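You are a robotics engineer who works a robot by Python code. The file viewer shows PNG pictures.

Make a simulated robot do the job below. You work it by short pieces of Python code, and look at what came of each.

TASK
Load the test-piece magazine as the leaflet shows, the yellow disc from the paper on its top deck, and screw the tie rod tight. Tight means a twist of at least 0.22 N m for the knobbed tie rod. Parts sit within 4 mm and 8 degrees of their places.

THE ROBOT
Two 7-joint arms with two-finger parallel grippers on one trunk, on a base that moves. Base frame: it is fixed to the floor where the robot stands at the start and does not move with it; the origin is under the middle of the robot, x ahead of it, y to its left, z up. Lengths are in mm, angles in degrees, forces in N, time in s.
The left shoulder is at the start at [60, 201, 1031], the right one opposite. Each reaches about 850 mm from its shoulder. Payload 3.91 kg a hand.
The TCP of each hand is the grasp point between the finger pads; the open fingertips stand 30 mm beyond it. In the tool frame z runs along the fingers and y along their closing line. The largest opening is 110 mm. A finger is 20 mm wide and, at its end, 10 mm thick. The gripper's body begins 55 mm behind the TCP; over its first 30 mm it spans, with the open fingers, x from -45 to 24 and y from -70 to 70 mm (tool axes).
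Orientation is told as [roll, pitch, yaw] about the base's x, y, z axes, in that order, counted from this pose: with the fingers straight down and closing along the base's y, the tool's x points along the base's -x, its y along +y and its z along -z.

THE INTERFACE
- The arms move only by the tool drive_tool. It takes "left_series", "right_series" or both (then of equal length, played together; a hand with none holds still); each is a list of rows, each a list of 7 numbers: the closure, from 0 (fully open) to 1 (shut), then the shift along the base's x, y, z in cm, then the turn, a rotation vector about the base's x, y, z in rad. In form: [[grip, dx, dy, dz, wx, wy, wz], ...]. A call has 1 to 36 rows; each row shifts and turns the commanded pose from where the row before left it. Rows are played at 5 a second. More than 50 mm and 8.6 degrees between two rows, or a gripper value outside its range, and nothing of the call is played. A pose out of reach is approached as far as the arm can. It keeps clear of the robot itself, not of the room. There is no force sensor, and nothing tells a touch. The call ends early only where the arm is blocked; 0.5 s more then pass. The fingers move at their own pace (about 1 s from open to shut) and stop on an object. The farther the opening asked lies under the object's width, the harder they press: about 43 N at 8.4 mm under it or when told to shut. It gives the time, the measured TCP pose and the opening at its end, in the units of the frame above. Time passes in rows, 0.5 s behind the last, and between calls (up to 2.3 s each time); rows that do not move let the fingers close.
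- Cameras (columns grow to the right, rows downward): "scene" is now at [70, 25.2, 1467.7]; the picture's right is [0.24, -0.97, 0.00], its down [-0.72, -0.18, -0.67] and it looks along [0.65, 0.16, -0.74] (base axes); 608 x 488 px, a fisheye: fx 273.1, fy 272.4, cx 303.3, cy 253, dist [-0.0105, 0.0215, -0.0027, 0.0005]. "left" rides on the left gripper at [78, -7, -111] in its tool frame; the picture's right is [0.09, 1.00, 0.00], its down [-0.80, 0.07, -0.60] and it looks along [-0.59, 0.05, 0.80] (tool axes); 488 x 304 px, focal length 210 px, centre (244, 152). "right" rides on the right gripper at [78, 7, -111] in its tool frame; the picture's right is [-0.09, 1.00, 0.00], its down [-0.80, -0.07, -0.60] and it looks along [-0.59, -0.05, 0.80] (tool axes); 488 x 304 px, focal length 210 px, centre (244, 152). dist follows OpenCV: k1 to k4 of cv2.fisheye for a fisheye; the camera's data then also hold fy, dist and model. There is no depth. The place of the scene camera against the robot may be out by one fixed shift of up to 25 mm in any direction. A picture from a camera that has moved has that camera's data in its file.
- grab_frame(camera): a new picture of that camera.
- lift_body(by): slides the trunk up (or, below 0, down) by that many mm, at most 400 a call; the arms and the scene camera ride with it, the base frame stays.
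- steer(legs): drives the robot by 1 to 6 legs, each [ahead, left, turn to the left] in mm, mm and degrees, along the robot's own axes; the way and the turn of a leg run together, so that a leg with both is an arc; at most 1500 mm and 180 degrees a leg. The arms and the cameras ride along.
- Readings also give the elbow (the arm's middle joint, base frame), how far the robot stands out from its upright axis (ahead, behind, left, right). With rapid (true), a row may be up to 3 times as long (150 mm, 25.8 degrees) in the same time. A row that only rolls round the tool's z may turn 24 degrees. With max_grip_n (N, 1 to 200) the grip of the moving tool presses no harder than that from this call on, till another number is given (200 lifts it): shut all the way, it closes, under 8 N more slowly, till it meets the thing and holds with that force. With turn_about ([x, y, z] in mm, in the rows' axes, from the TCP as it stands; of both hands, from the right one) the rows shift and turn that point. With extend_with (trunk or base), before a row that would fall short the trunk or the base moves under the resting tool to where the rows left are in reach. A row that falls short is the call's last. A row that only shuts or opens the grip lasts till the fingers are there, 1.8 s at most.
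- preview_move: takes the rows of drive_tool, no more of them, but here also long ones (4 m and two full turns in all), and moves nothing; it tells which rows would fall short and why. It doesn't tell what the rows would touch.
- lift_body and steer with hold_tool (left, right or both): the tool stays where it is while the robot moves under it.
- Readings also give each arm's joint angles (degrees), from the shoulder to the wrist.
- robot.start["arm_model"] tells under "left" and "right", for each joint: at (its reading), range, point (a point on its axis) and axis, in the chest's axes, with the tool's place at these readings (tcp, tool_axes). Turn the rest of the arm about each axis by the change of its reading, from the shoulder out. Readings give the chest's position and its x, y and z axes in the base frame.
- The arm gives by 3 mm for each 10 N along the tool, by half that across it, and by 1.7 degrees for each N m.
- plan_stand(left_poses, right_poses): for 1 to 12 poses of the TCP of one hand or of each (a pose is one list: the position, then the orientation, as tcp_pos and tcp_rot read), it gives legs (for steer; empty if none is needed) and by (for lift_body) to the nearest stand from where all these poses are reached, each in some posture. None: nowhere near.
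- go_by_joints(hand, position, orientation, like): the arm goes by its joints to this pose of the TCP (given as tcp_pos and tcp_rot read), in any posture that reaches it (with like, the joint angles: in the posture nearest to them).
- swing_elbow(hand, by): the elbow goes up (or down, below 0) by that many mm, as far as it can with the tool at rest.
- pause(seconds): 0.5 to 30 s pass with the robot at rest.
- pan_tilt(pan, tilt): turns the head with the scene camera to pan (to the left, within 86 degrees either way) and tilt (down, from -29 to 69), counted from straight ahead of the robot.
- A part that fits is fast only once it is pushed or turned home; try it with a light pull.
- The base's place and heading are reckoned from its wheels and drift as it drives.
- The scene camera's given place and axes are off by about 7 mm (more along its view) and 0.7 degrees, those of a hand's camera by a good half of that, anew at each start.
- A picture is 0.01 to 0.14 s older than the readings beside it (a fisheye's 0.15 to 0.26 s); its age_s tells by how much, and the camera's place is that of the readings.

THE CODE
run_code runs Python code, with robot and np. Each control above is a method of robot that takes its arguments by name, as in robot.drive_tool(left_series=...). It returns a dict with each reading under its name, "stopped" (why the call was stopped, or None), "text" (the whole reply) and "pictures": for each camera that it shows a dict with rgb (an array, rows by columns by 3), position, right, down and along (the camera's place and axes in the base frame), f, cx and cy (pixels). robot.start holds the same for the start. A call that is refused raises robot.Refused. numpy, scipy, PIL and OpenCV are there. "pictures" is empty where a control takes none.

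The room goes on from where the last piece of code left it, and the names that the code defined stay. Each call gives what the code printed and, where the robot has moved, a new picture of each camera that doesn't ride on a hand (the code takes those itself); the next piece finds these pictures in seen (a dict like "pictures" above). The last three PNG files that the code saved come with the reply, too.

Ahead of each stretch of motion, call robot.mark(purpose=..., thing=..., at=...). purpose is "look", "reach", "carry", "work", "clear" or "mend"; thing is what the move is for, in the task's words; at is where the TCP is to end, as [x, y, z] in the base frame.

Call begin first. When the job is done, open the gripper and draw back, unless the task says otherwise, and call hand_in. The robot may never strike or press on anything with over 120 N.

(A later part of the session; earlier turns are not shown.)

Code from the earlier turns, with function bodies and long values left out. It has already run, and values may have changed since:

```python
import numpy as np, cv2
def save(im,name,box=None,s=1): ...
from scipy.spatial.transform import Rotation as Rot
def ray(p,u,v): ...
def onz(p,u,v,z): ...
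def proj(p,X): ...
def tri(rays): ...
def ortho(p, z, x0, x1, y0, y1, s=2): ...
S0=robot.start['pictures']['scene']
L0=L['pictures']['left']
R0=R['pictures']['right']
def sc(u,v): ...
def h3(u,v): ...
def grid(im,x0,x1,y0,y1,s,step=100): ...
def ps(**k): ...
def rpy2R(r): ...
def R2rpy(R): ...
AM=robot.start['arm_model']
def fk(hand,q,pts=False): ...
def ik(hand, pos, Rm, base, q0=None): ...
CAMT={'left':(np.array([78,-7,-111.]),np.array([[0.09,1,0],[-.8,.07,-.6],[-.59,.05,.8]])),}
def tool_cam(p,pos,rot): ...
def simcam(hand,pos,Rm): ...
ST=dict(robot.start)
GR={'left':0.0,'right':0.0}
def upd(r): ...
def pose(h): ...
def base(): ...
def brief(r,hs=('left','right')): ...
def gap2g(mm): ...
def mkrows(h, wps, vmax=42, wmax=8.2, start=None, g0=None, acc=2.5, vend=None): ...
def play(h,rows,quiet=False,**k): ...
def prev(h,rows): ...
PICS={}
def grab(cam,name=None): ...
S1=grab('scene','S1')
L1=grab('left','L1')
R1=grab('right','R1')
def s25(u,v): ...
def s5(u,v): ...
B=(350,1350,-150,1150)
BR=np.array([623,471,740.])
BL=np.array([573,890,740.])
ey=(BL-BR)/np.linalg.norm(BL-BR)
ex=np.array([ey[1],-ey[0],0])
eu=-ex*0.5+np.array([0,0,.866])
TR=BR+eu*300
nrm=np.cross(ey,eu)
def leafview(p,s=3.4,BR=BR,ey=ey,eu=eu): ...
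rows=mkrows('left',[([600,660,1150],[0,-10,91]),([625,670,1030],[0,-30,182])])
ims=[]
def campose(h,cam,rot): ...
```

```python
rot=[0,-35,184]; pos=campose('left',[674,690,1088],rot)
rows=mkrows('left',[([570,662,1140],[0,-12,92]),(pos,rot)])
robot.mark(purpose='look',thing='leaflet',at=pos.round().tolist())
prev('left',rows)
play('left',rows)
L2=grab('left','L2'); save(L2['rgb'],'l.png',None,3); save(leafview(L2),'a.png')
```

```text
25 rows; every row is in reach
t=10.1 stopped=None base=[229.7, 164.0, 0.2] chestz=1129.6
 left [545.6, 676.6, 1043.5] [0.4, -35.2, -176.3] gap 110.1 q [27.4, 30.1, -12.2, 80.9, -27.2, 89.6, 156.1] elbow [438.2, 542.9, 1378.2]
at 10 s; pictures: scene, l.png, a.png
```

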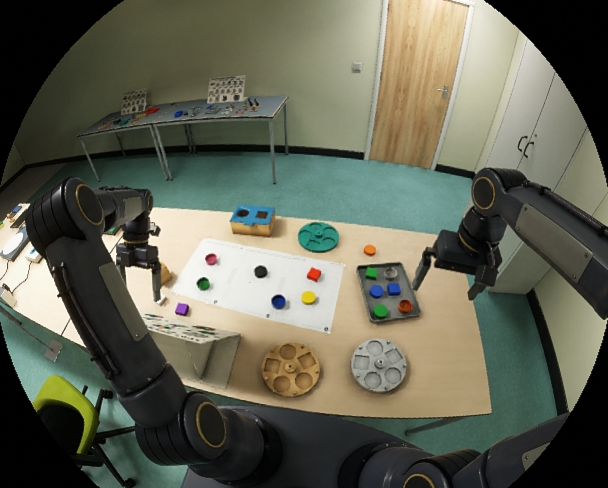

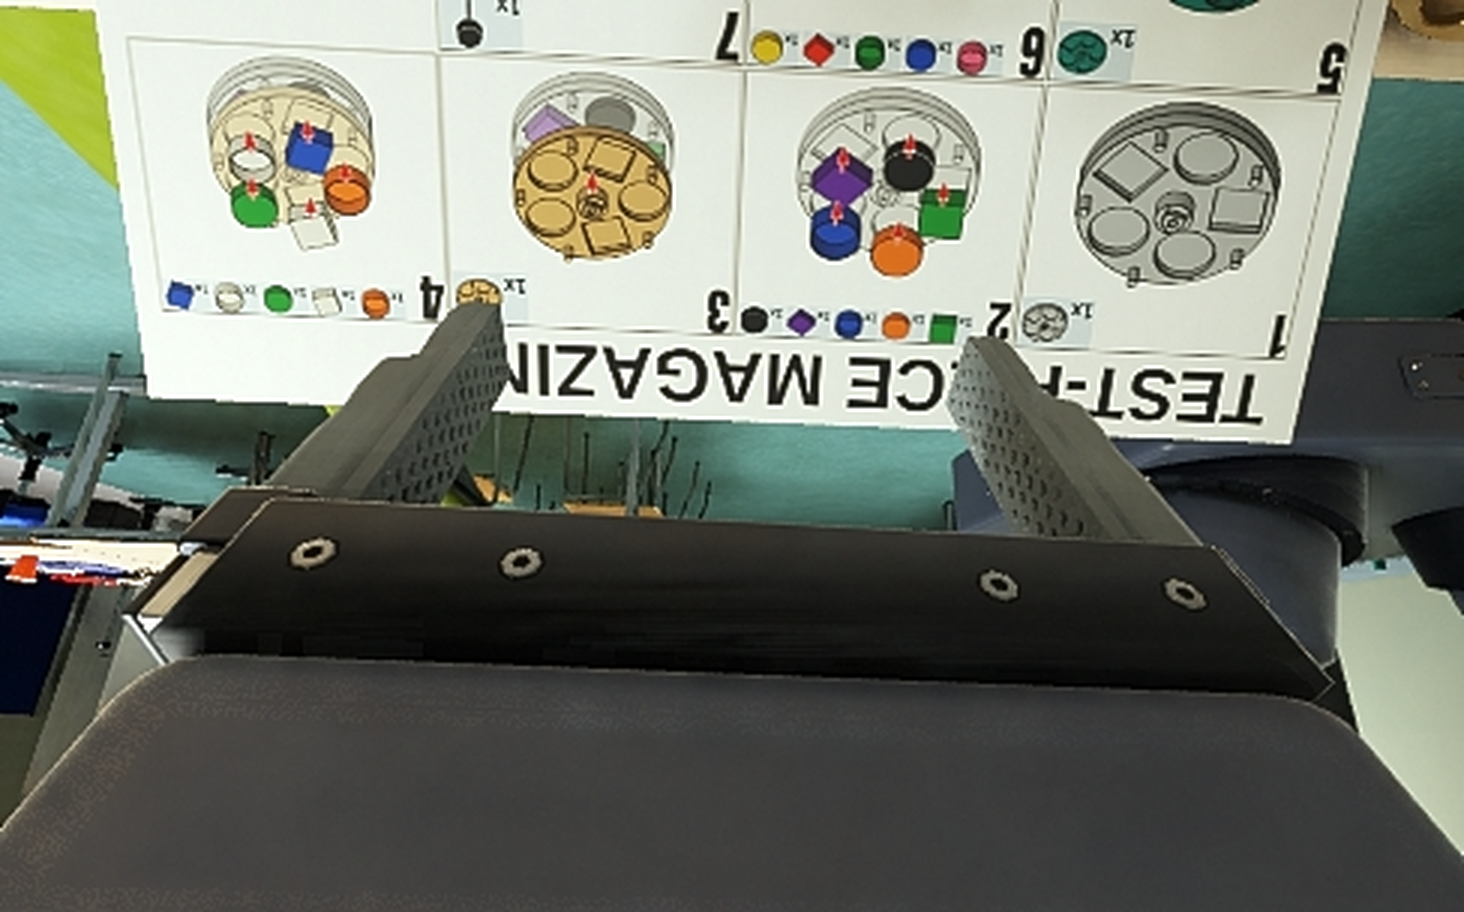

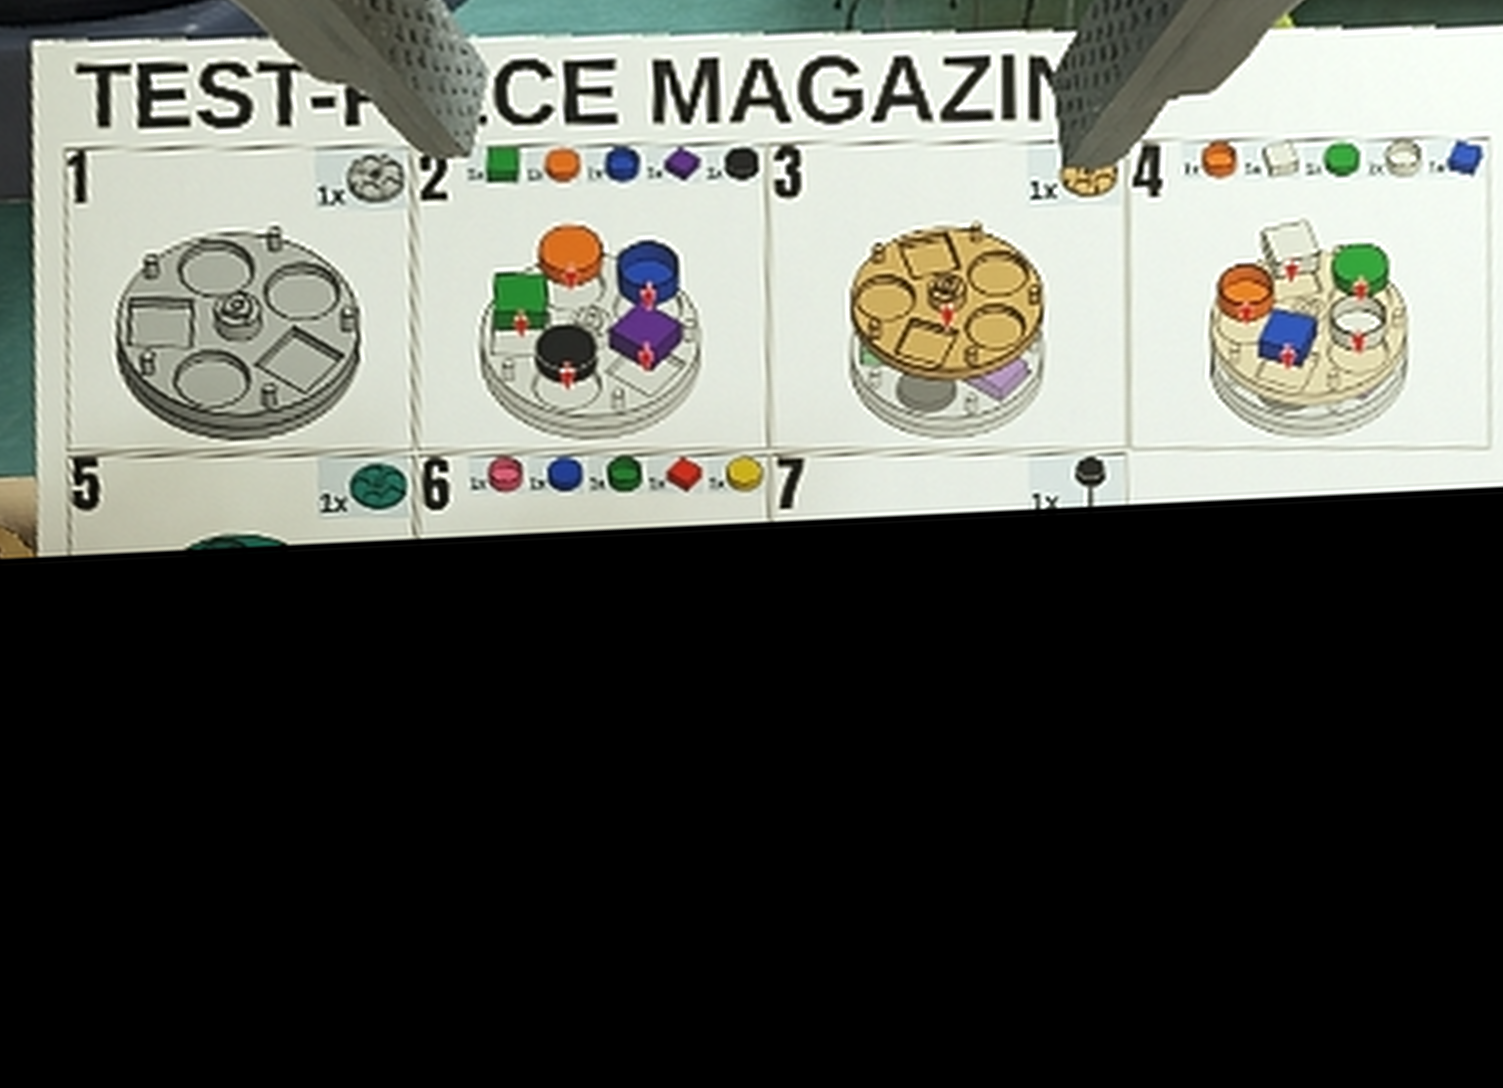

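```python
def grabavg(cam,name=None,n=6):
    ps_=[grab(cam) for _ in range(n)]
    p=dict(ps_[-1]); p['rgb']=np.mean([q['rgb'].astype(float) for q in ps_],0).round().astype(np.uint8)
    if name: PICS[name]=p
    return p
L2=grabavg('left','L2')
v=leafview(L2,7.5)
save(v,'a.png',(130,300,1720,1020)); save(v,'b.png',(1690,300,3310,1020))
# robot body in this picture
print(ST['time'], robot.grab_frame(camera='left')['text'])
```

```text
10.1 taken
at 10 s; pictures: a.png, b.png
```

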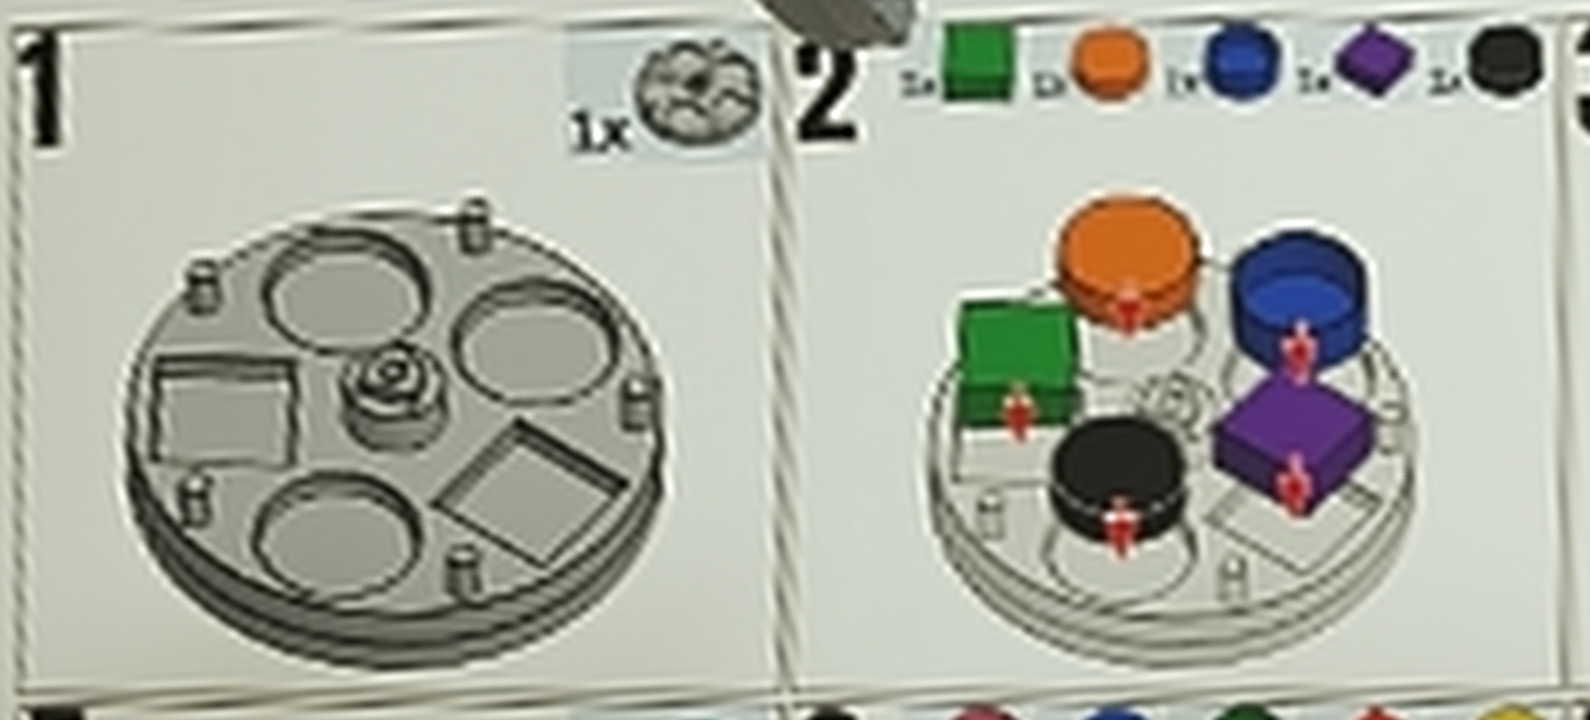

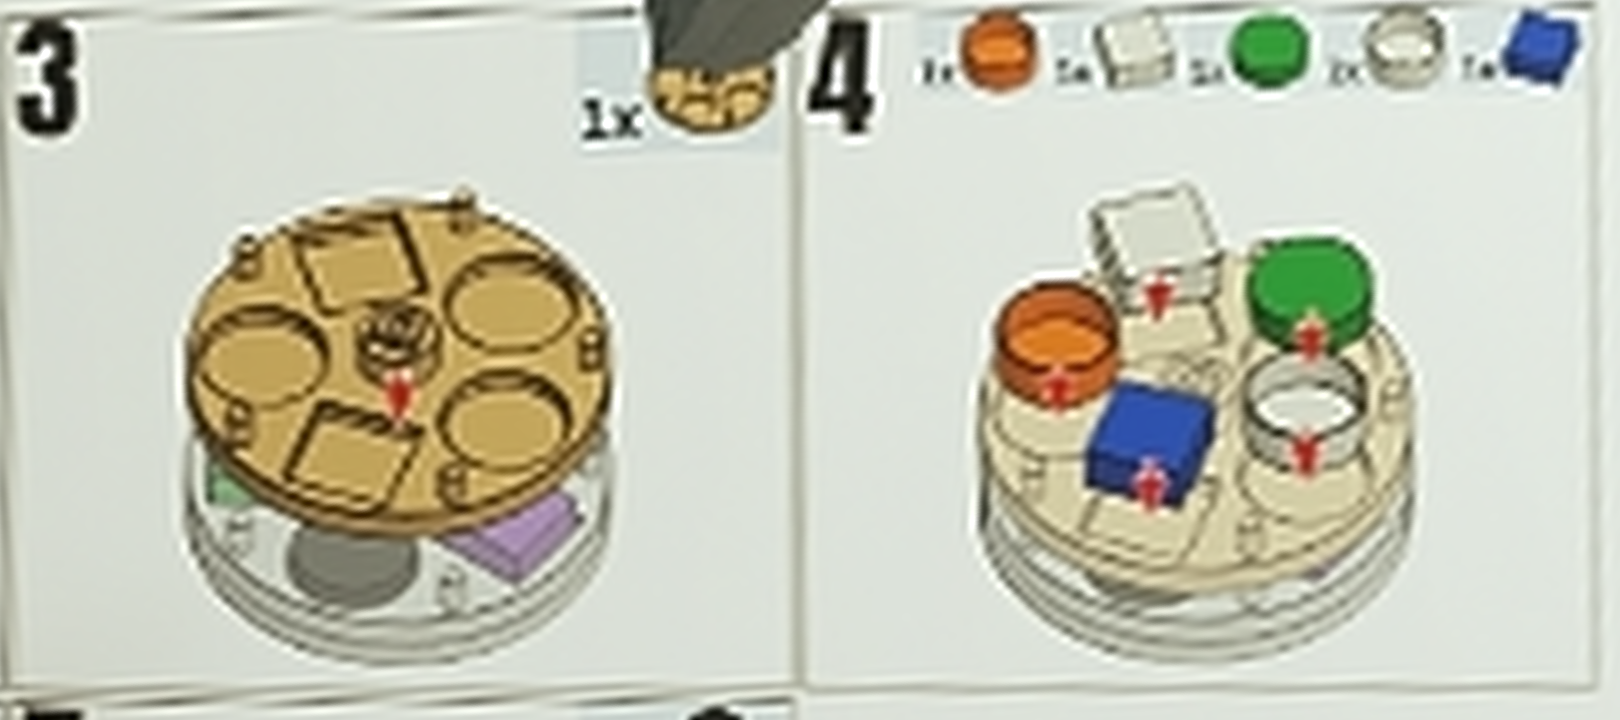

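```python
def onx(p,u,v,x):
    o,d=ray(p,u,v); return o+d*(x-o[0])/d[0]
S2=grab('scene','S2')
SH=np.array([16,-12,-30.])
def shifted(p): q=dict(p); q['position']=p['position']+SH; return q
for uv in [(225,405),(260,406),(300,410),(350,420),(400,440)]:
    print(uv,onz(shifted(S2),*uv,975).round()-[229.5,168,0], onz(shifted(S2),*uv,950).round()-[229.5,168,0])
for uv in [(1330,320),(1440,322),(1320,440),(1440,450),(1420,375),(955,455),(955,520)]:
    print(uv,[ (onx(L2,*h3(*uv),x)-[229.5,168,0]).round() for x in (250,330,370,390)])
items=dict(green_sq=(980,88,775),orange=(1095,103,775),bluecup=(770,385,775),purple=(638,708,775),black=(880,487,775),tan=(545,285,785),ocup=(855,-50,775),white=(647,822,775),gdisc=(816,40,775),clear=(993,12,775),bsq=(922,-3,775),teal=(1120,320,785),pink=(883,708,775),bdisc=(900,60,775),gcup=(765,680,775),red=(918,295,775),yellow=(815,293,775),rod=(755,865,880))
for b in ([330,160,0,1130],[490,130,0,1130]):
    print(b)
    for k,v in items.items():
        o=[]
        for h,s in (('left',201),('right',-201)):
            sh=np.array([b[0]+59,b[1]+s,b[3]]); w=np.array(v)+[0,0,205]; o.append(round(np.linalg.norm(w-sh)))
        print('  ',k,o)
for q4 in (2,10,20,30,40,152):
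    q=list(AM['left']['at']);q[3]=q4; _,_,P=fk('left',q,True); print(q4,np.linalg.norm(P[5]-P[1]))
```

```text
(225, 405) [135.5 190.  975. ] [137.5 197.  950. ]
(260, 406) [156.5 120.  975. ] [159.5 125.  950. ]
(300, 410) [170.5  41.  975. ] [174.5  43.  950. ]
(350, 420) [170.5 -60.  975. ] [174.5 -63.  950. ]
(400, 440) [ 143.5 -168.   975. ] [ 145.5 -176.   950. ]
(1330, 320) [array([ 20., -63., 769.]), array([100.,  48., 830.]), array([140., 104., 860.]), array([160., 132., 875.])]
(1440, 322) [array([  20., -183.,  756.]), array([100., -49., 819.]), array([140.,  18., 851.]), array([160.,  51., 866.])]
(1320, 440) [array([ 20., -19., 888.]), array([100.,  84., 926.]), array([140., 135., 945.]), array([160., 161., 955.])]
(1440, 450) [array([  20., -137.,  886.]), array([100., -11., 925.]), array([140.,  51., 944.]), array([160.,  83., 953.])]
(1420, 375) [array([  20., -141.,  815.]), array([100., -15., 867.]), array([140.,  48., 893.]), array([160.,  80., 906.])]
(955, 455) [array([ 20., 304., 931.]), array([100., 346., 961.]), array([140., 367., 976.]), array([160., 377., 984.])]
(955, 520) [array([ 20., 308., 981.]), array([ 100.,  349., 1002.]), array([ 141.,  369., 1012.]), array([ 160.,  380., 1017.])]
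[330, 160, 0, 1130]
   green_sq [668, 623]
   orange [766, 736]
   bluecup [410, 591]
   purple [453, 803]
   black [529, 736]
   tan [223, 388]
   ocup [639, 490]
   white [549, 913]
   gdisc [555, 460]
   clear [714, 625]
   bsq [663, 555]
   teal [745, 827]
   pink [622, 910]
   bdisc [612, 542]
   gcup [515, 827]
   red [554, 644]
   yellow [457, 562]
   rod [624, 978]
[490, 130, 0, 1130]
   green_sq [517, 483]
   orange [610, 592]
   bluecup [273, 528]
   purple [415, 798]
   black [395, 666]
   tan [147, 383]
   ocup [511, 341]
   white [523, 911]
   gdisc [422, 326]
   clear [567, 476]
   bsq [523, 408]
   teal [588, 706]
   pink [526, 861]
   bdisc [468, 404]
   gcup [437, 796]
   red [400, 541]
   yellow [308, 475]
   rod [574, 959]
2 649.9444267653636
10 647.5721960856008
20 640.1803817565094
30 627.924729068146
40 610.8990104606169
152 159.2548227090598
at 10 s; pictures: none, as the robot has not moved
```

```python
ims=[]
for cam,rot in [([700,690,1030],[0,-28,185]),([705,690,1020],[0,-28,185]),([715,695,1015],[0,-27,185]),([725,700,960],[0,-10,185])]:
    pos=campose('left',cam,rot)
    c=simcam('left',pos,rpy2R(rot)); c['rgb']=L0['rgb'].copy()
    print(pos.round(),rot,(c['position']-BR)@nrm,(np.array(pos)+30*rpy2R(rot)[:,2]-BR)@nrm,ik('left',pos,rpy2R(rot),base(),[30,20,0,70,0,90,150]))
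    ims.append(cv2.addWeighted(leafview(c,1.7),.6,leafview(L1,1.7),.4,0))
save(np.vstack([np.hstack(ims[:2]),np.hstack(ims[2:])]),'b.png')
nom={'left':dict(position=np.array([78,-7,-111.]),right=CAMT['left'][1][0],down=CAMT['left'][1][1],along=CAMT['left'][1][2],f=L0['f'],cx=244.,cy=152.),
     'right':dict(position=np.array([78,7,-111.]),right=CAMT['right'][1][0],down=CAMT['right'][1][1],along=CAMT['right'][1][2],f=R0['f'],cx=244.,cy=152.)}
print(R0['f'])
tips=np.array([[10,-55,30],[-10,-55,30],[10,55,30],[-10,55,30.]])
for h in nom: print(h,((proj(nom[h],tips)+.5)*3-.5).round())
```

```text
[580. 674. 968.] [0, -28, 185] 233.68453752787144 72.0469624591137 (array([ 29.,  38., -12.,  79., -23.,  77., 158.]), 0.0)
[585. 674. 958.] [0, -28, 185] 232.98403319169694 71.3464581229392 (array([ 29.,  40., -13.,  78., -23.,  76., 158.]), 0.0)
[596. 679. 951.] [0, -27, 185] 239.5960908276803 78.14113581336264 (array([ 29.,  42., -13.,  75., -22.,  76., 158.]), 0.0)
[630. 686. 863.] [0, -10, 185] 221.2081484636637 70.2727876154196 (array([ 33.,  47., -12.,  79., -16.,  50., 155.]), 0.0)
210.4
left [[509. 319.]
 [518. 391.]
 [958. 355.]
 [936. 422.]]
right [[510. 357.]
 [532. 424.]
 [959. 321.]
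 [949. 393.]]
at 10 s; pictures: b.png
```

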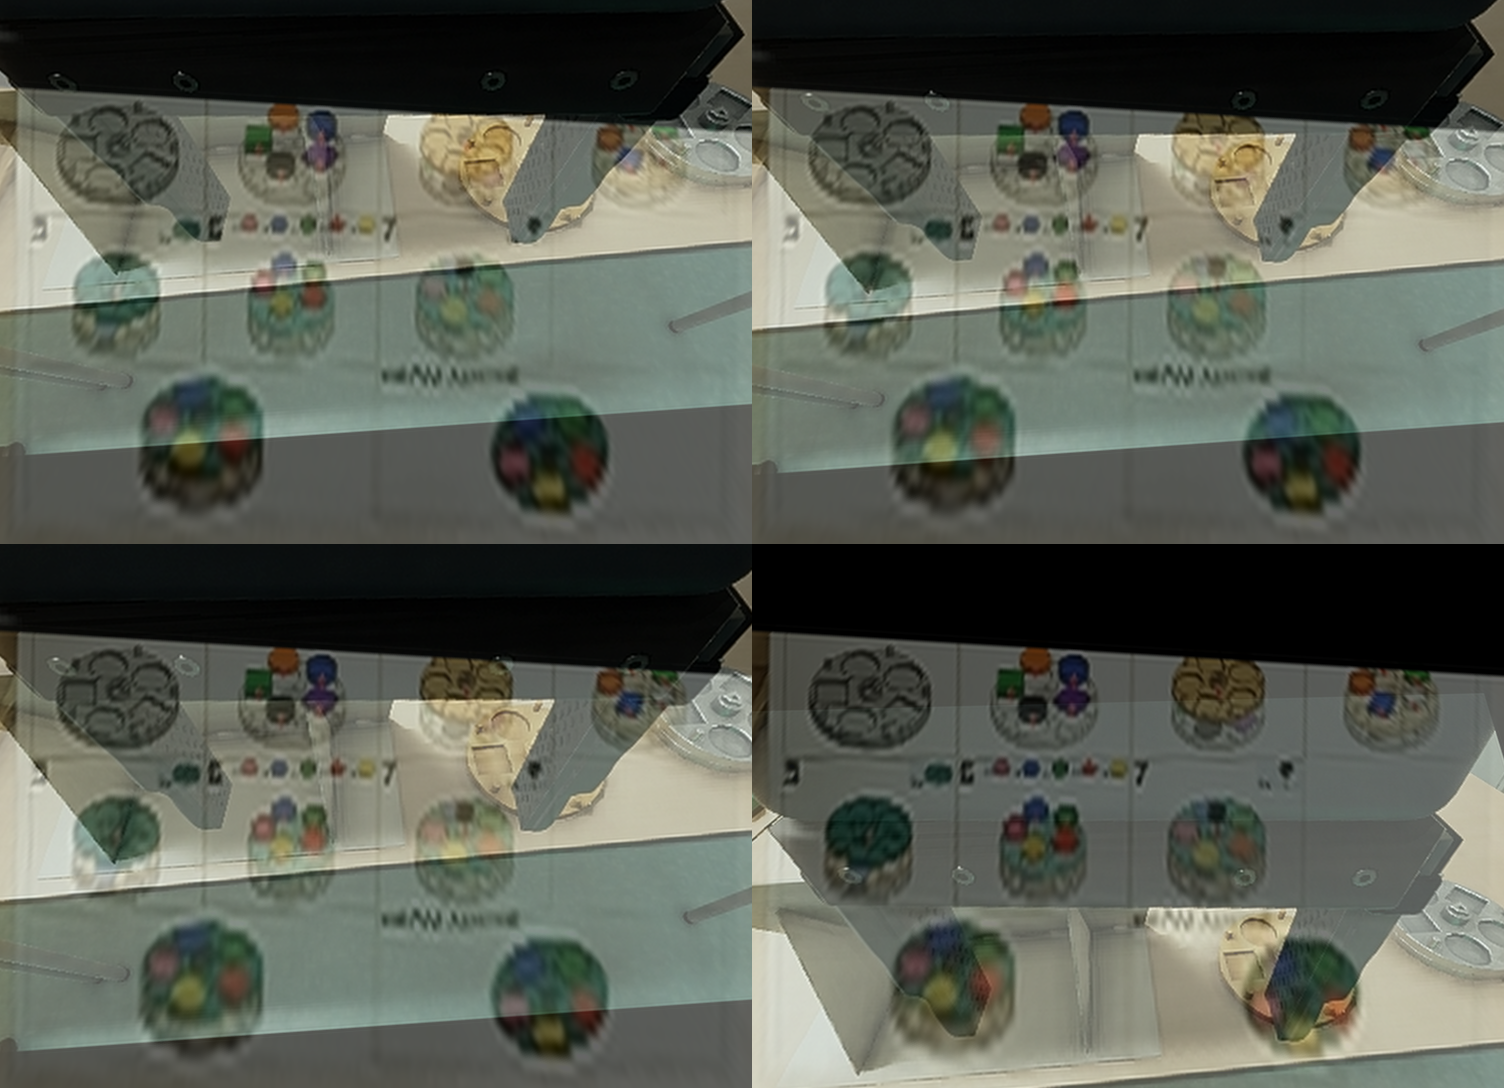

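```python
robot.mark(purpose='look',thing='leaflet',at=[598,680,948])
play('left',mkrows('left',[([598,680,948],[0,-25.5,185])]))
L3=grab('left','L3'); save(L3['rgb'],'l.png',None,3); v=leafview(L3,5.5)
save(v,'a.png',(60,680,1860,1300)); save(v,'b.png',(300,1150,2100,1760))
```

```text
t=11.4 stopped=None base=[229.7, 164.0, 0.2] chestz=1129.0
 left [598.0, 679.0, 945.2] [-0.3, -25.5, -174.9] gap 110.1 q [30.7, 40.7, -9.9, 77.7, -23.5, 73.6, 159.8] elbow [478.0, 562.4, 1331.8]
at 11 s; pictures: scene, l.png, a.png, b.png
```

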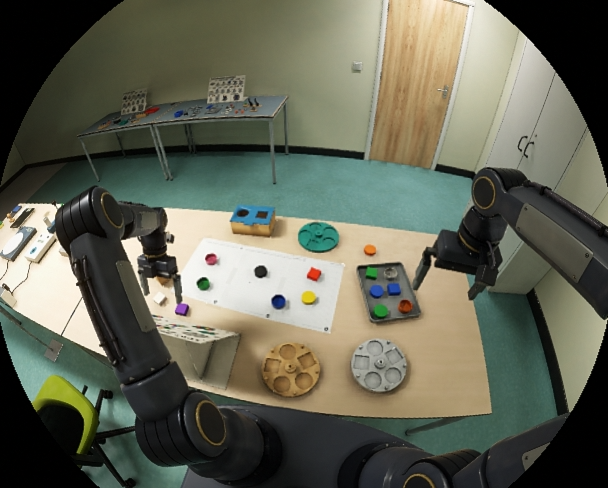

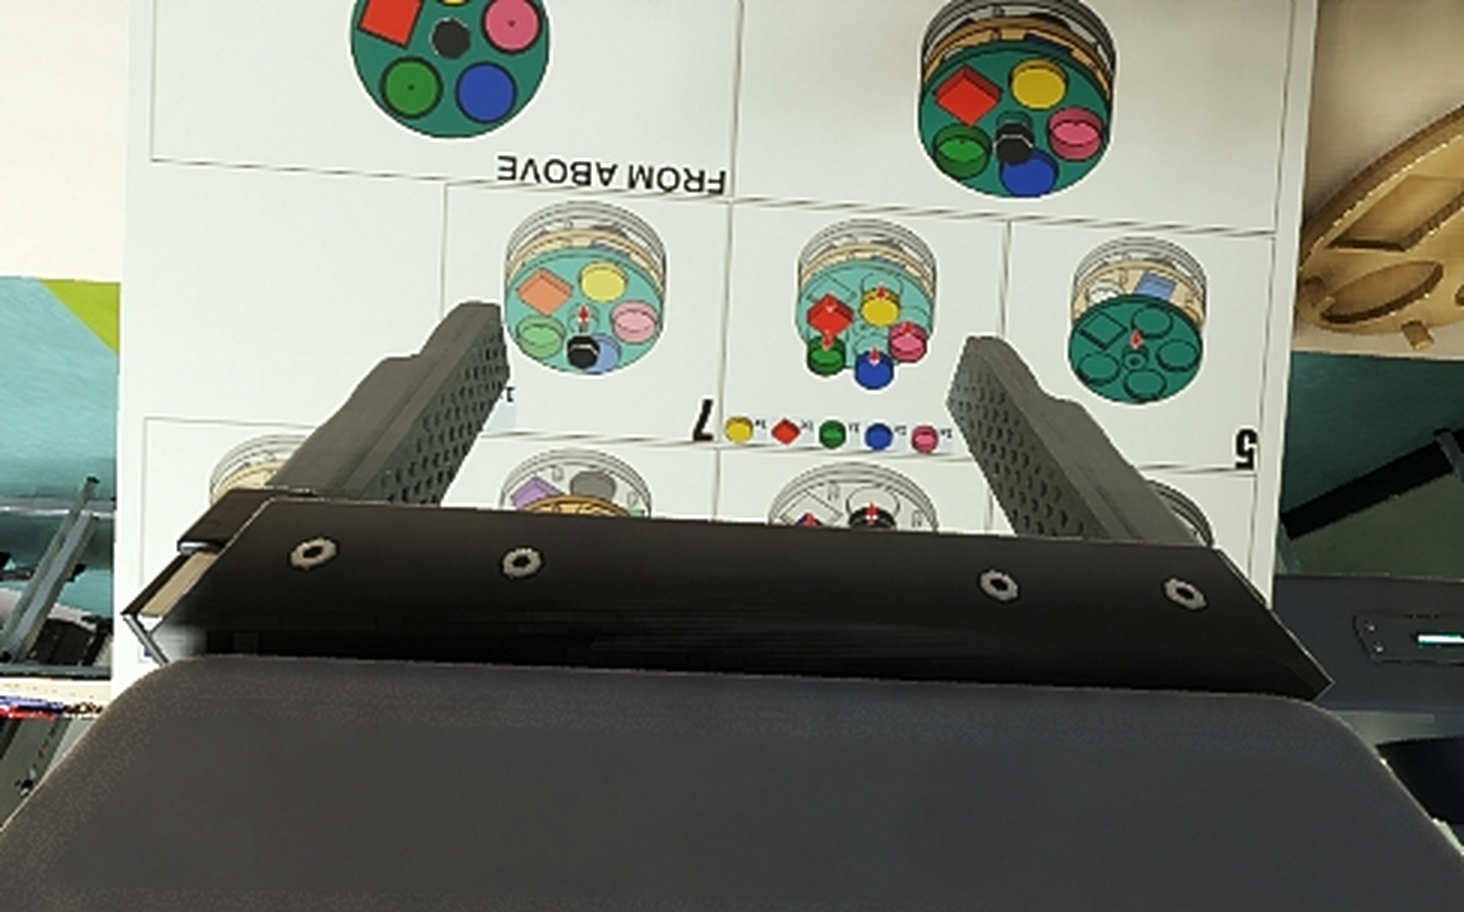

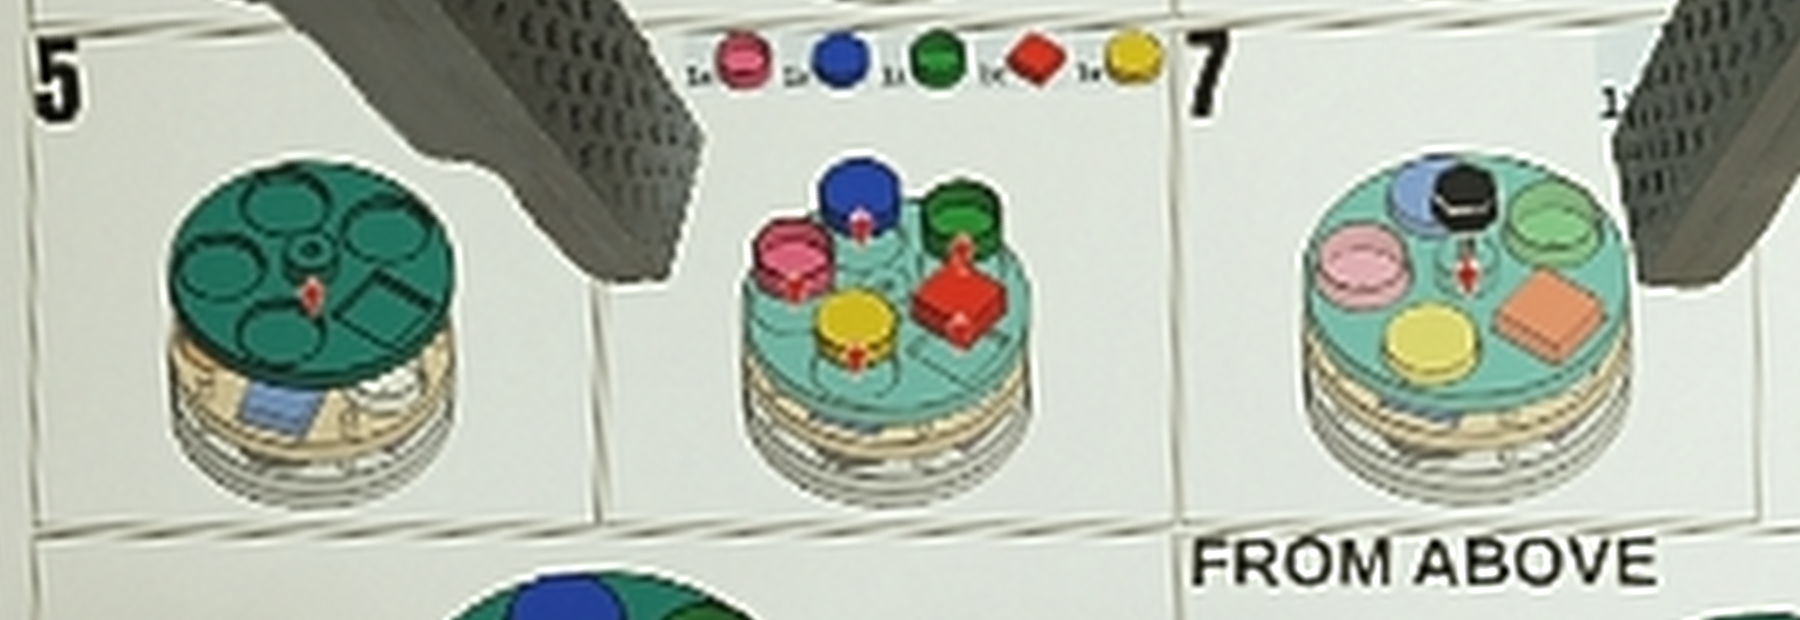

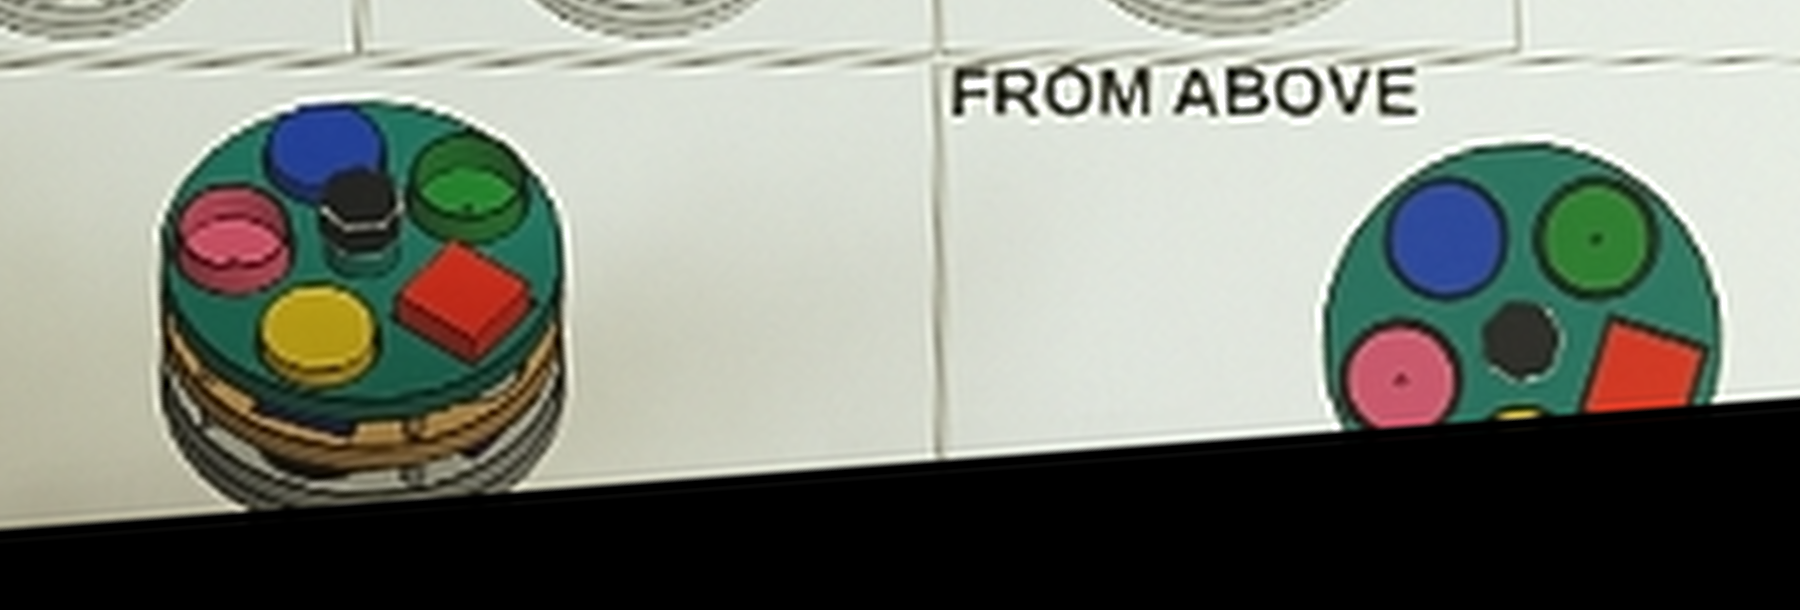

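```python
print('first cmd',campose('left',[674,690,1088],[0,-35,184]))
CMD={'left':(np.array([598.,679.5,946.]),rpy2R([0,-25.4,185.1])),'right':pose('right')}
LOG=[]
def advance(h,rows):
    p,Rm=CMD[h]
    for r in rows:
        p=p+10*np.array(r[1:4]); Rm=Rot.from_rotvec(r[4:7]).as_matrix()@Rm
    CMD[h]=(p,Rm); GR[h]=rows[-1][0]
def resid(h):
    p,Rm=pose(h); return (p-CMD[h][0]).round(1),np.degrees(Rot.from_matrix(Rm@CMD[h][1].T).as_rotvec()).round(2)
def hold(h,n,g=None): return [[GR[h] if g is None else g,0,0,0,0,0,0] for _ in range(n)]
def R_(h,wps,**k): return mkrows(h,wps,start=k.pop('start',CMD[h]),**k)
def run(left=None,right=None,check=True,**k):
    S={h:list(r) for h,r in(('left',left),('right',right)) if r}
    n=max(len(r) for r in S.values())
    for h in S: S[h]=S[h]+[[S[h][-1][0],0,0,0,0,0,0]]*(n-len(S[h]))
    for i in range(0,n,36):
        a={h+'_series':S[h][i:i+36] for h in S}
        if check:
            t=robot.preview_move(**a)['text']
            if 'every row is in reach' not in t: raise RuntimeError('preview: '+t)
        r=upd(robot.drive_tool(**a,**k))
        for h in S: advance(h,S[h][i:i+36])
        if r['stopped']: print('STOPPED',r['text']); break
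    print('t',r['time'],'rows',n,'stopped',r['stopped'],'base',r['robot x, y, heading'],'chest',r['chest position'])
    for h in S:
        e=resid(h); LOG.append((r['time'],h,e))
        print(' ',h,r[h+'_tcp_pos'],r[h+'_tcp_rot'],'gap',r[h+'_finger_gap'],'q',r[h+'_joint angles'],'res',*e)
    if r['stopped']: raise RuntimeError('stopped')
    return r
def shot(h,name):
    p=grab(h,name); p['tcp']=pose(h); p['cmd']=CMD.get(h); p['hand']=h; p['gap']=ST[h+'_finger_gap']; return p
for nm,h,pos,rot in [('L0','left',[325.5,480.5,1080.1],[0,.2,.1]),('L1','left',[554.4,649.6,1180.4],[-.1,.2,.2]),('L2','left',[545.6,676.6,1043.5],[.4,-35.2,-176.3]),('L3','left',[598,679,945.2],[-.3,-25.5,-174.9]),('R0','right',[409.9,-175.5,1072.9],[.1,0,0]),('R1','right',[637.7,-6.1,1174.2],[0,.1,.1])]:
    PICS[nm].update(tcp=(np.array(pos),rpy2R(rot)),hand=h,gap=110.); c,A=tool_cam(PICS[nm],pos,rot); print(nm,c.round(1),A[2].round(4))
robot.mark(purpose='reach',thing='purple square',at=[638,708,780])
run(left=R_('left',[([640,708,835],[0,0,187.5],gap2g(68))]))
L4=shot('left','L4'); save(L4['rgb'],'l.png',None,3); c,A=tool_cam(L4,ST['left_tcp_pos'],ST['left_tcp_rot']); print(c.round(1),A[2].round(4))
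```

```text
first cmd [ 546.71770882  675.92221444 1041.0768255 ]
L0 [  77.9   -5.2 -111.8] [-0.5936  0.0516  0.8031]
L1 [  79.8   -5.  -112.5] [-0.5943  0.0513  0.8025]
L2 [  77.8   -7.4 -111.1] [-0.5926  0.0516  0.8038]
L3 [  76.6   -8.7 -112.9] [-0.5923  0.0539  0.8039]
R0 [  79.5    7.  -112. ] [-0.5912 -0.0539  0.8047]
R1 [  77.3    7.4 -109.7] [-0.5926 -0.0546  0.8036]
t 13.0 rows 6 stopped None base [229.7, 164.0, 0.2] chest [230.6, 168.9, 1126.7]
  left [639.3, 707.2, 835.9] [-0.1, 0.0, -172.6] gap 67.7 q [42.0, 47.4, -4.2, 81.4, -18.0, 38.3, 155.8] res [-0.7 -0.8  0.9] [ 0.1   0.01 -0.1 ]
[  79.7   -8.7 -112.8] [-0.5911  0.0545  0.8048]
at 13 s; pictures: scene, l.png
```

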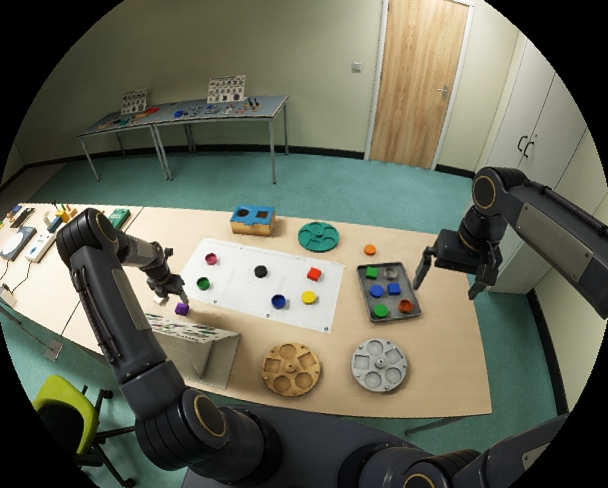

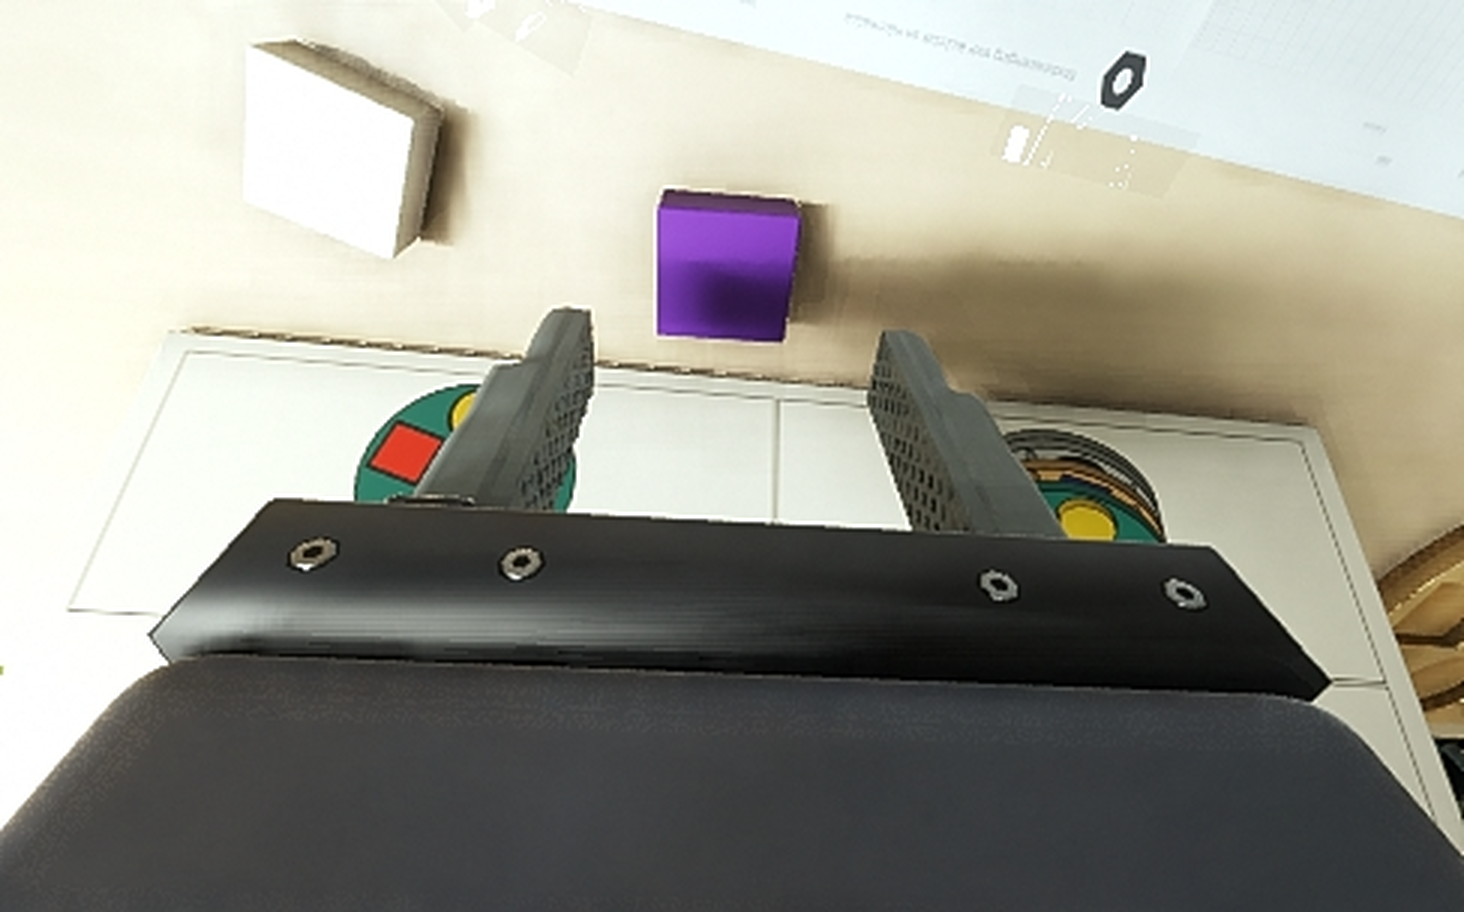

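```python
def axes(p): return np.array([p['right'],p['down'],p['along']])
for nm in ['L0','L1','L2','L3','L4','R0','R1']:
    p=PICS[nm]; print(nm,p['position'],(axes(p)@p['tcp'][1]).round(4).tolist())
c2=(np.array([546.72,675.92,1041.08]),rpy2R([0,-35,184]))
c3=(c2[0]+np.array([598,680,948])-np.array([545.6,676.6,1043.5]), rpy2R([0,-25.5,185])@rpy2R([.4,-35.2,-176.3]).T@c2[1])
c4=(c3[0]+np.array([640,708,835])-np.array([598,679.5,946]), rpy2R([0,0,187.5])@rpy2R([0,-25.4,185.1]).T@c3[1])
for nm,c in (('L2',c2),('L3',c3),('L4',c4)):
    p=PICS[nm]; print(nm,c[0].round(1),R2rpy(c[1]).round(2),(c[1].T@(p['position']-c[0])).round(1),(axes(p)@c[1]).round(4).tolist())
a=grab('left');b=grab('left'); print(a['position'],b['position'],np.abs(a['rgb'].astype(int)-b['rgb']).mean())
def zoom(p,box,s=10,tick=5,pts=None,gain=None):
    im=p['rgb'][box[1]:box[3],box[0]:box[2]]
    if gain: im=(255*(im/255.)**gain).astype(np.uint8)
    im=cv2.resize(im,None,fx=s,fy=s,interpolation=cv2.INTER_CUBIC)
    if tick:
        for u in range(-(-box[0]//tick)*tick,box[2],tick):
            x=int((u-box[0]+.5)*s); cv2.line(im,(x,0),(x,8),(255,0,0),1)
            if u%(2*tick)==0: cv2.putText(im,str(u),(x-12,22),0,0.4,(255,0,0),1)
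        for v in range(-(-box[1]//tick)*tick,box[3],tick):
            y=int((v-box[1]+.5)*s); cv2.line(im,(0,y),(8,y),(255,0,0),1)
            if v%(2*tick)==0: cv2.putText(im,str(v),(10,y+4),0,0.4,(255,0,0),1)
    if pts is not None:
        for u,v in pts: cv2.circle(im,(int(round((u-box[0]+.5)*s*4)),int(round((v-box[1]+.5)*s*4))),5,(255,0,0),-1,cv2.LINE_AA,2)
    return im
save(zoom(L4,(165,55,325,175),10),'a.png')
```

```text
L0 [ 248.   475.2 1192.2] [[0.0876, 0.9962, 0.0006], [-0.8, 0.0706, -0.5959], [-0.5936, 0.0516, 0.8031]]
L1 [ 475.   644.5 1293.2] [[0.0854, 0.9964, -0.0004], [-0.7997, 0.0683, -0.5965], [-0.5943, 0.0513, 0.8025]]
L2 [ 672.4  693.  1089.4] [[0.0877, 0.9961, 0.0009], [-0.8007, 0.0709, -0.595], [-0.5926, 0.0516, 0.8038]]
L3 [ 714.6  697.5 1014.2] [[0.0874, 0.9961, -0.0025], [-0.801, 0.0687, -0.5947], [-0.5923, 0.0539, 0.8039]]
L4 [717.2 725.9 948.7] [[0.0887, 0.996, -0.0023], [-0.8017, 0.0699, -0.5935], [-0.5911, 0.0545, 0.8048]]
R0 [ 330.4 -168.7 1184.9] [[-0.0871, 0.9962, 0.0027], [-0.8018, -0.0686, -0.5936], [-0.5912, -0.0539, 0.8047]]
R1 [5.606e+02 1.200e+00 1.284e+03] [[-0.0889, 0.996, 0.0021], [-0.8005, -0.0702, -0.5951], [-0.5926, -0.0546, 0.8036]]
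L2 [ 546.7  675.9 1041.1] [   0.  -35. -176.] [  76.    -8.3 -112.2] [[0.0835, 0.9965, -0.0028], [-0.7989, 0.0651, -0.598], [-0.5957, 0.0522, 0.8015]]
L3 [599.1 679.3 945.6] [  -0.34  -25.3  -174.73] [  76.1   -8.2 -111.8] [[0.0847, 0.9964, -0.0016], [-0.7991, 0.0669, -0.5975], [-0.5953, 0.0519, 0.8018]]
L4 [641.1 707.8 834.6] [-2.7000e-01  1.0000e-01 -1.7235e+02] [  78.    -8.3 -113.9] [[0.0842, 0.9964, -0.0052], [-0.801, 0.0646, -0.5951], [-0.5927, 0.0543, 0.8036]]
[717.1 725.8 948.9] [717.1 725.8 948.9] 2.7432615221455277
at 13 s; pictures: a.png
```

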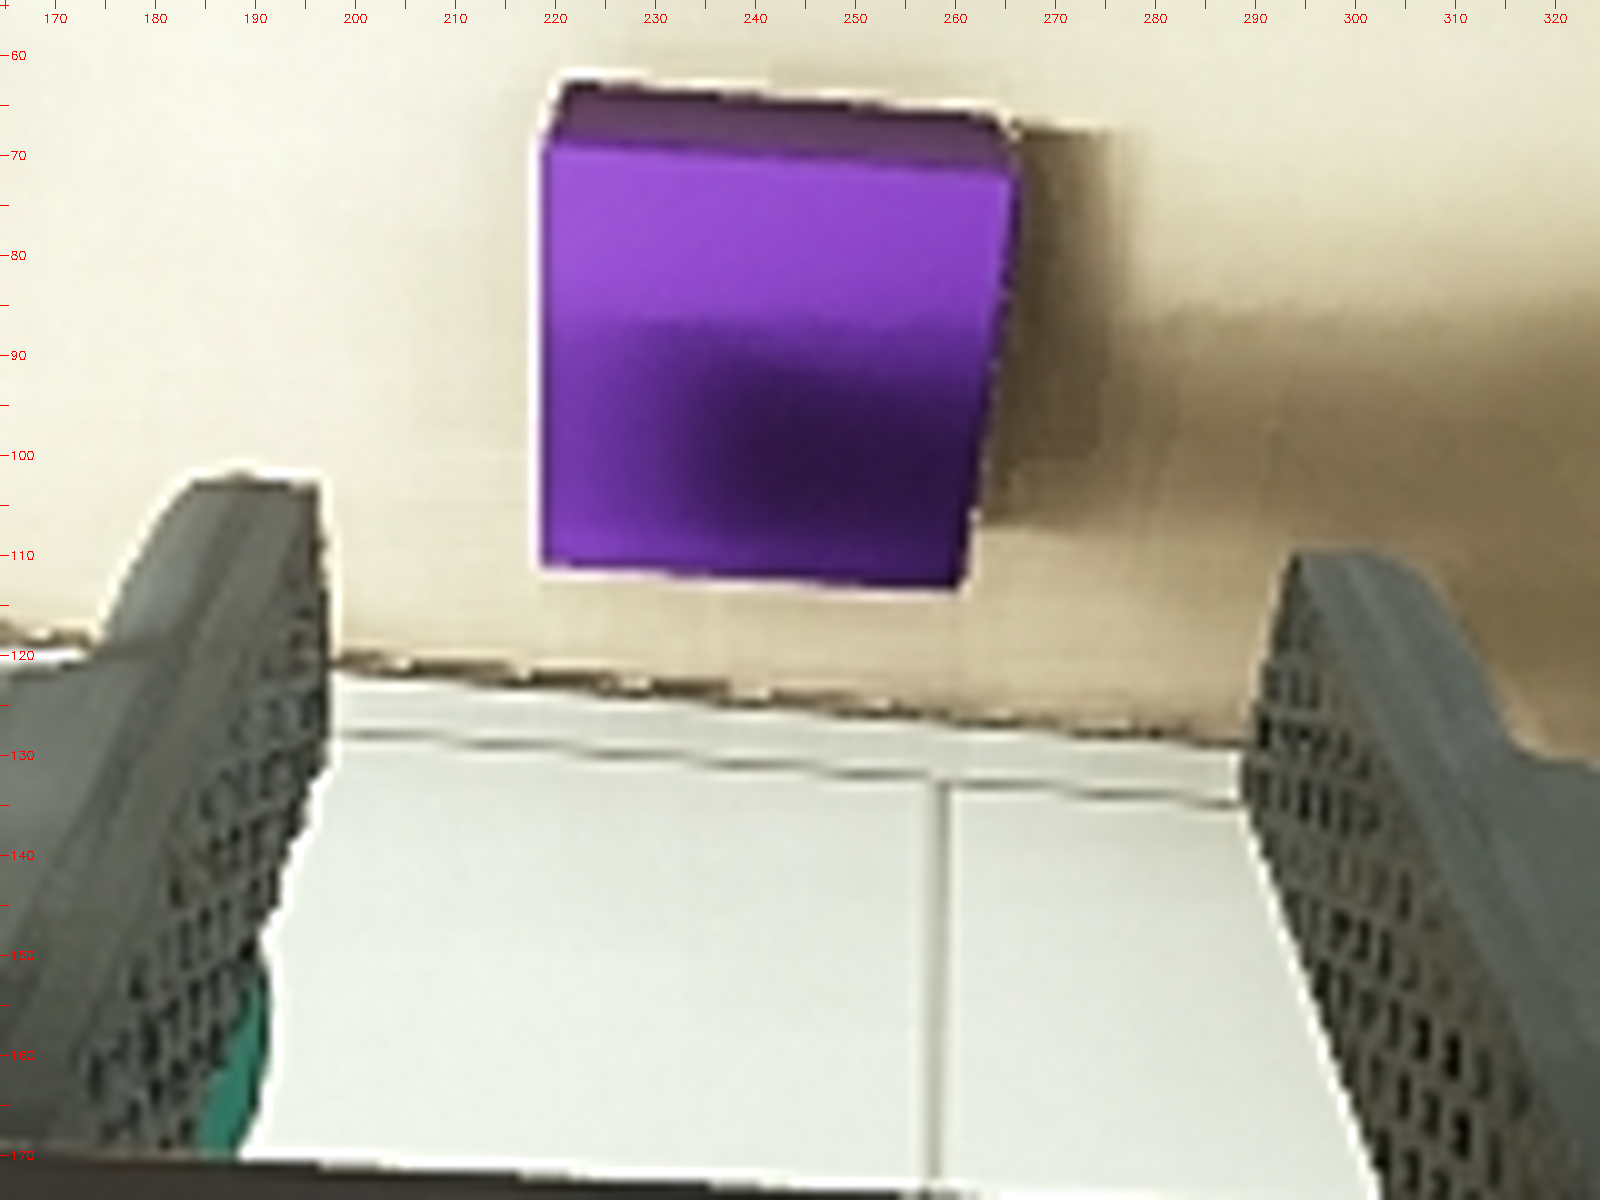

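```python
def gray(p): return cv2.cvtColor(p['rgb'],cv2.COLOR_RGB2GRAY).astype(np.float32)
def blob(p,u,v,r=5):
    g=gray(p)
    for _ in range(3):
        iu,iv=int(round(u)),int(round(v)); w=g[max(iv-r,0):iv+r+1,iu-r:iu+r+1]
        bg=np.median(np.r_[w[0],w[-1],w[:,0],w[:,-1]]); m=np.clip(bg-w-12,0,None)
        yy,xx=np.mgrid[max(iv-r,0):iv+r+1,iu-r:iu+r+1]; u,v=(m*xx).sum()/m.sum(),(m*yy).sum()/m.sum()
    return u,v
OBS=[]
for nm,f,uv,r in [('L1','m1',(222,272),5),('L1','m2',(449,288),5),('L1','m3',(671,302),5),('L4','m3',(1123,79),13),('R0','m1',(1189,473),4),('R0','m2',(1424,458),4),('R1','m1',(1000,194),5),('R1','m2',(1251,171),5)]:
    OBS.append((nm,f,blob(PICS[nm],*h3(*uv),r)))
print(OBS)
save(np.hstack([zoom(L1,(245,60,325,105),10),zoom(L4,(75,8,155,93),10)[:450]]),'a.png')
save(np.hstack([zoom(L4,(75,8,155,93),10),zoom(L3,(125,90,185,175),10)]),'b.png')
save(np.hstack([zoom(L3,(305,90,365,175),10),zoom(R1,(130,95,180,180),10),zoom(R1,(300,95,350,180),10)]),'c.png')
```

```text
[('L1', 'm1', (np.float64(73.10011574074075), np.float64(90.01302083333333))), ('L1', 'm2', (np.float64(151.9322284213981), np.float64(98.52051197899573))), ('L1', 'm3', (np.float64(223.22944297082228), np.float64(99.90848806366047))), ('L4', 'm3', (np.float64(373.9150158148826), np.float64(26.279007824205095))), ('R0', 'm1', (np.float64(395.9586854460094), np.float64(156.67276995305164))), ('R0', 'm2', (np.float64(473.9098837209302), np.float64(152.41133720930233))), ('R1', 'm1', (np.float64(332.61372619475384), np.float64(64.18577075098814))), ('R1', 'm2', (np.float64(416.53218884120173), np.float64(56.730784237222004)))]
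at 13 s; pictures: a.png, b.png, c.png
```

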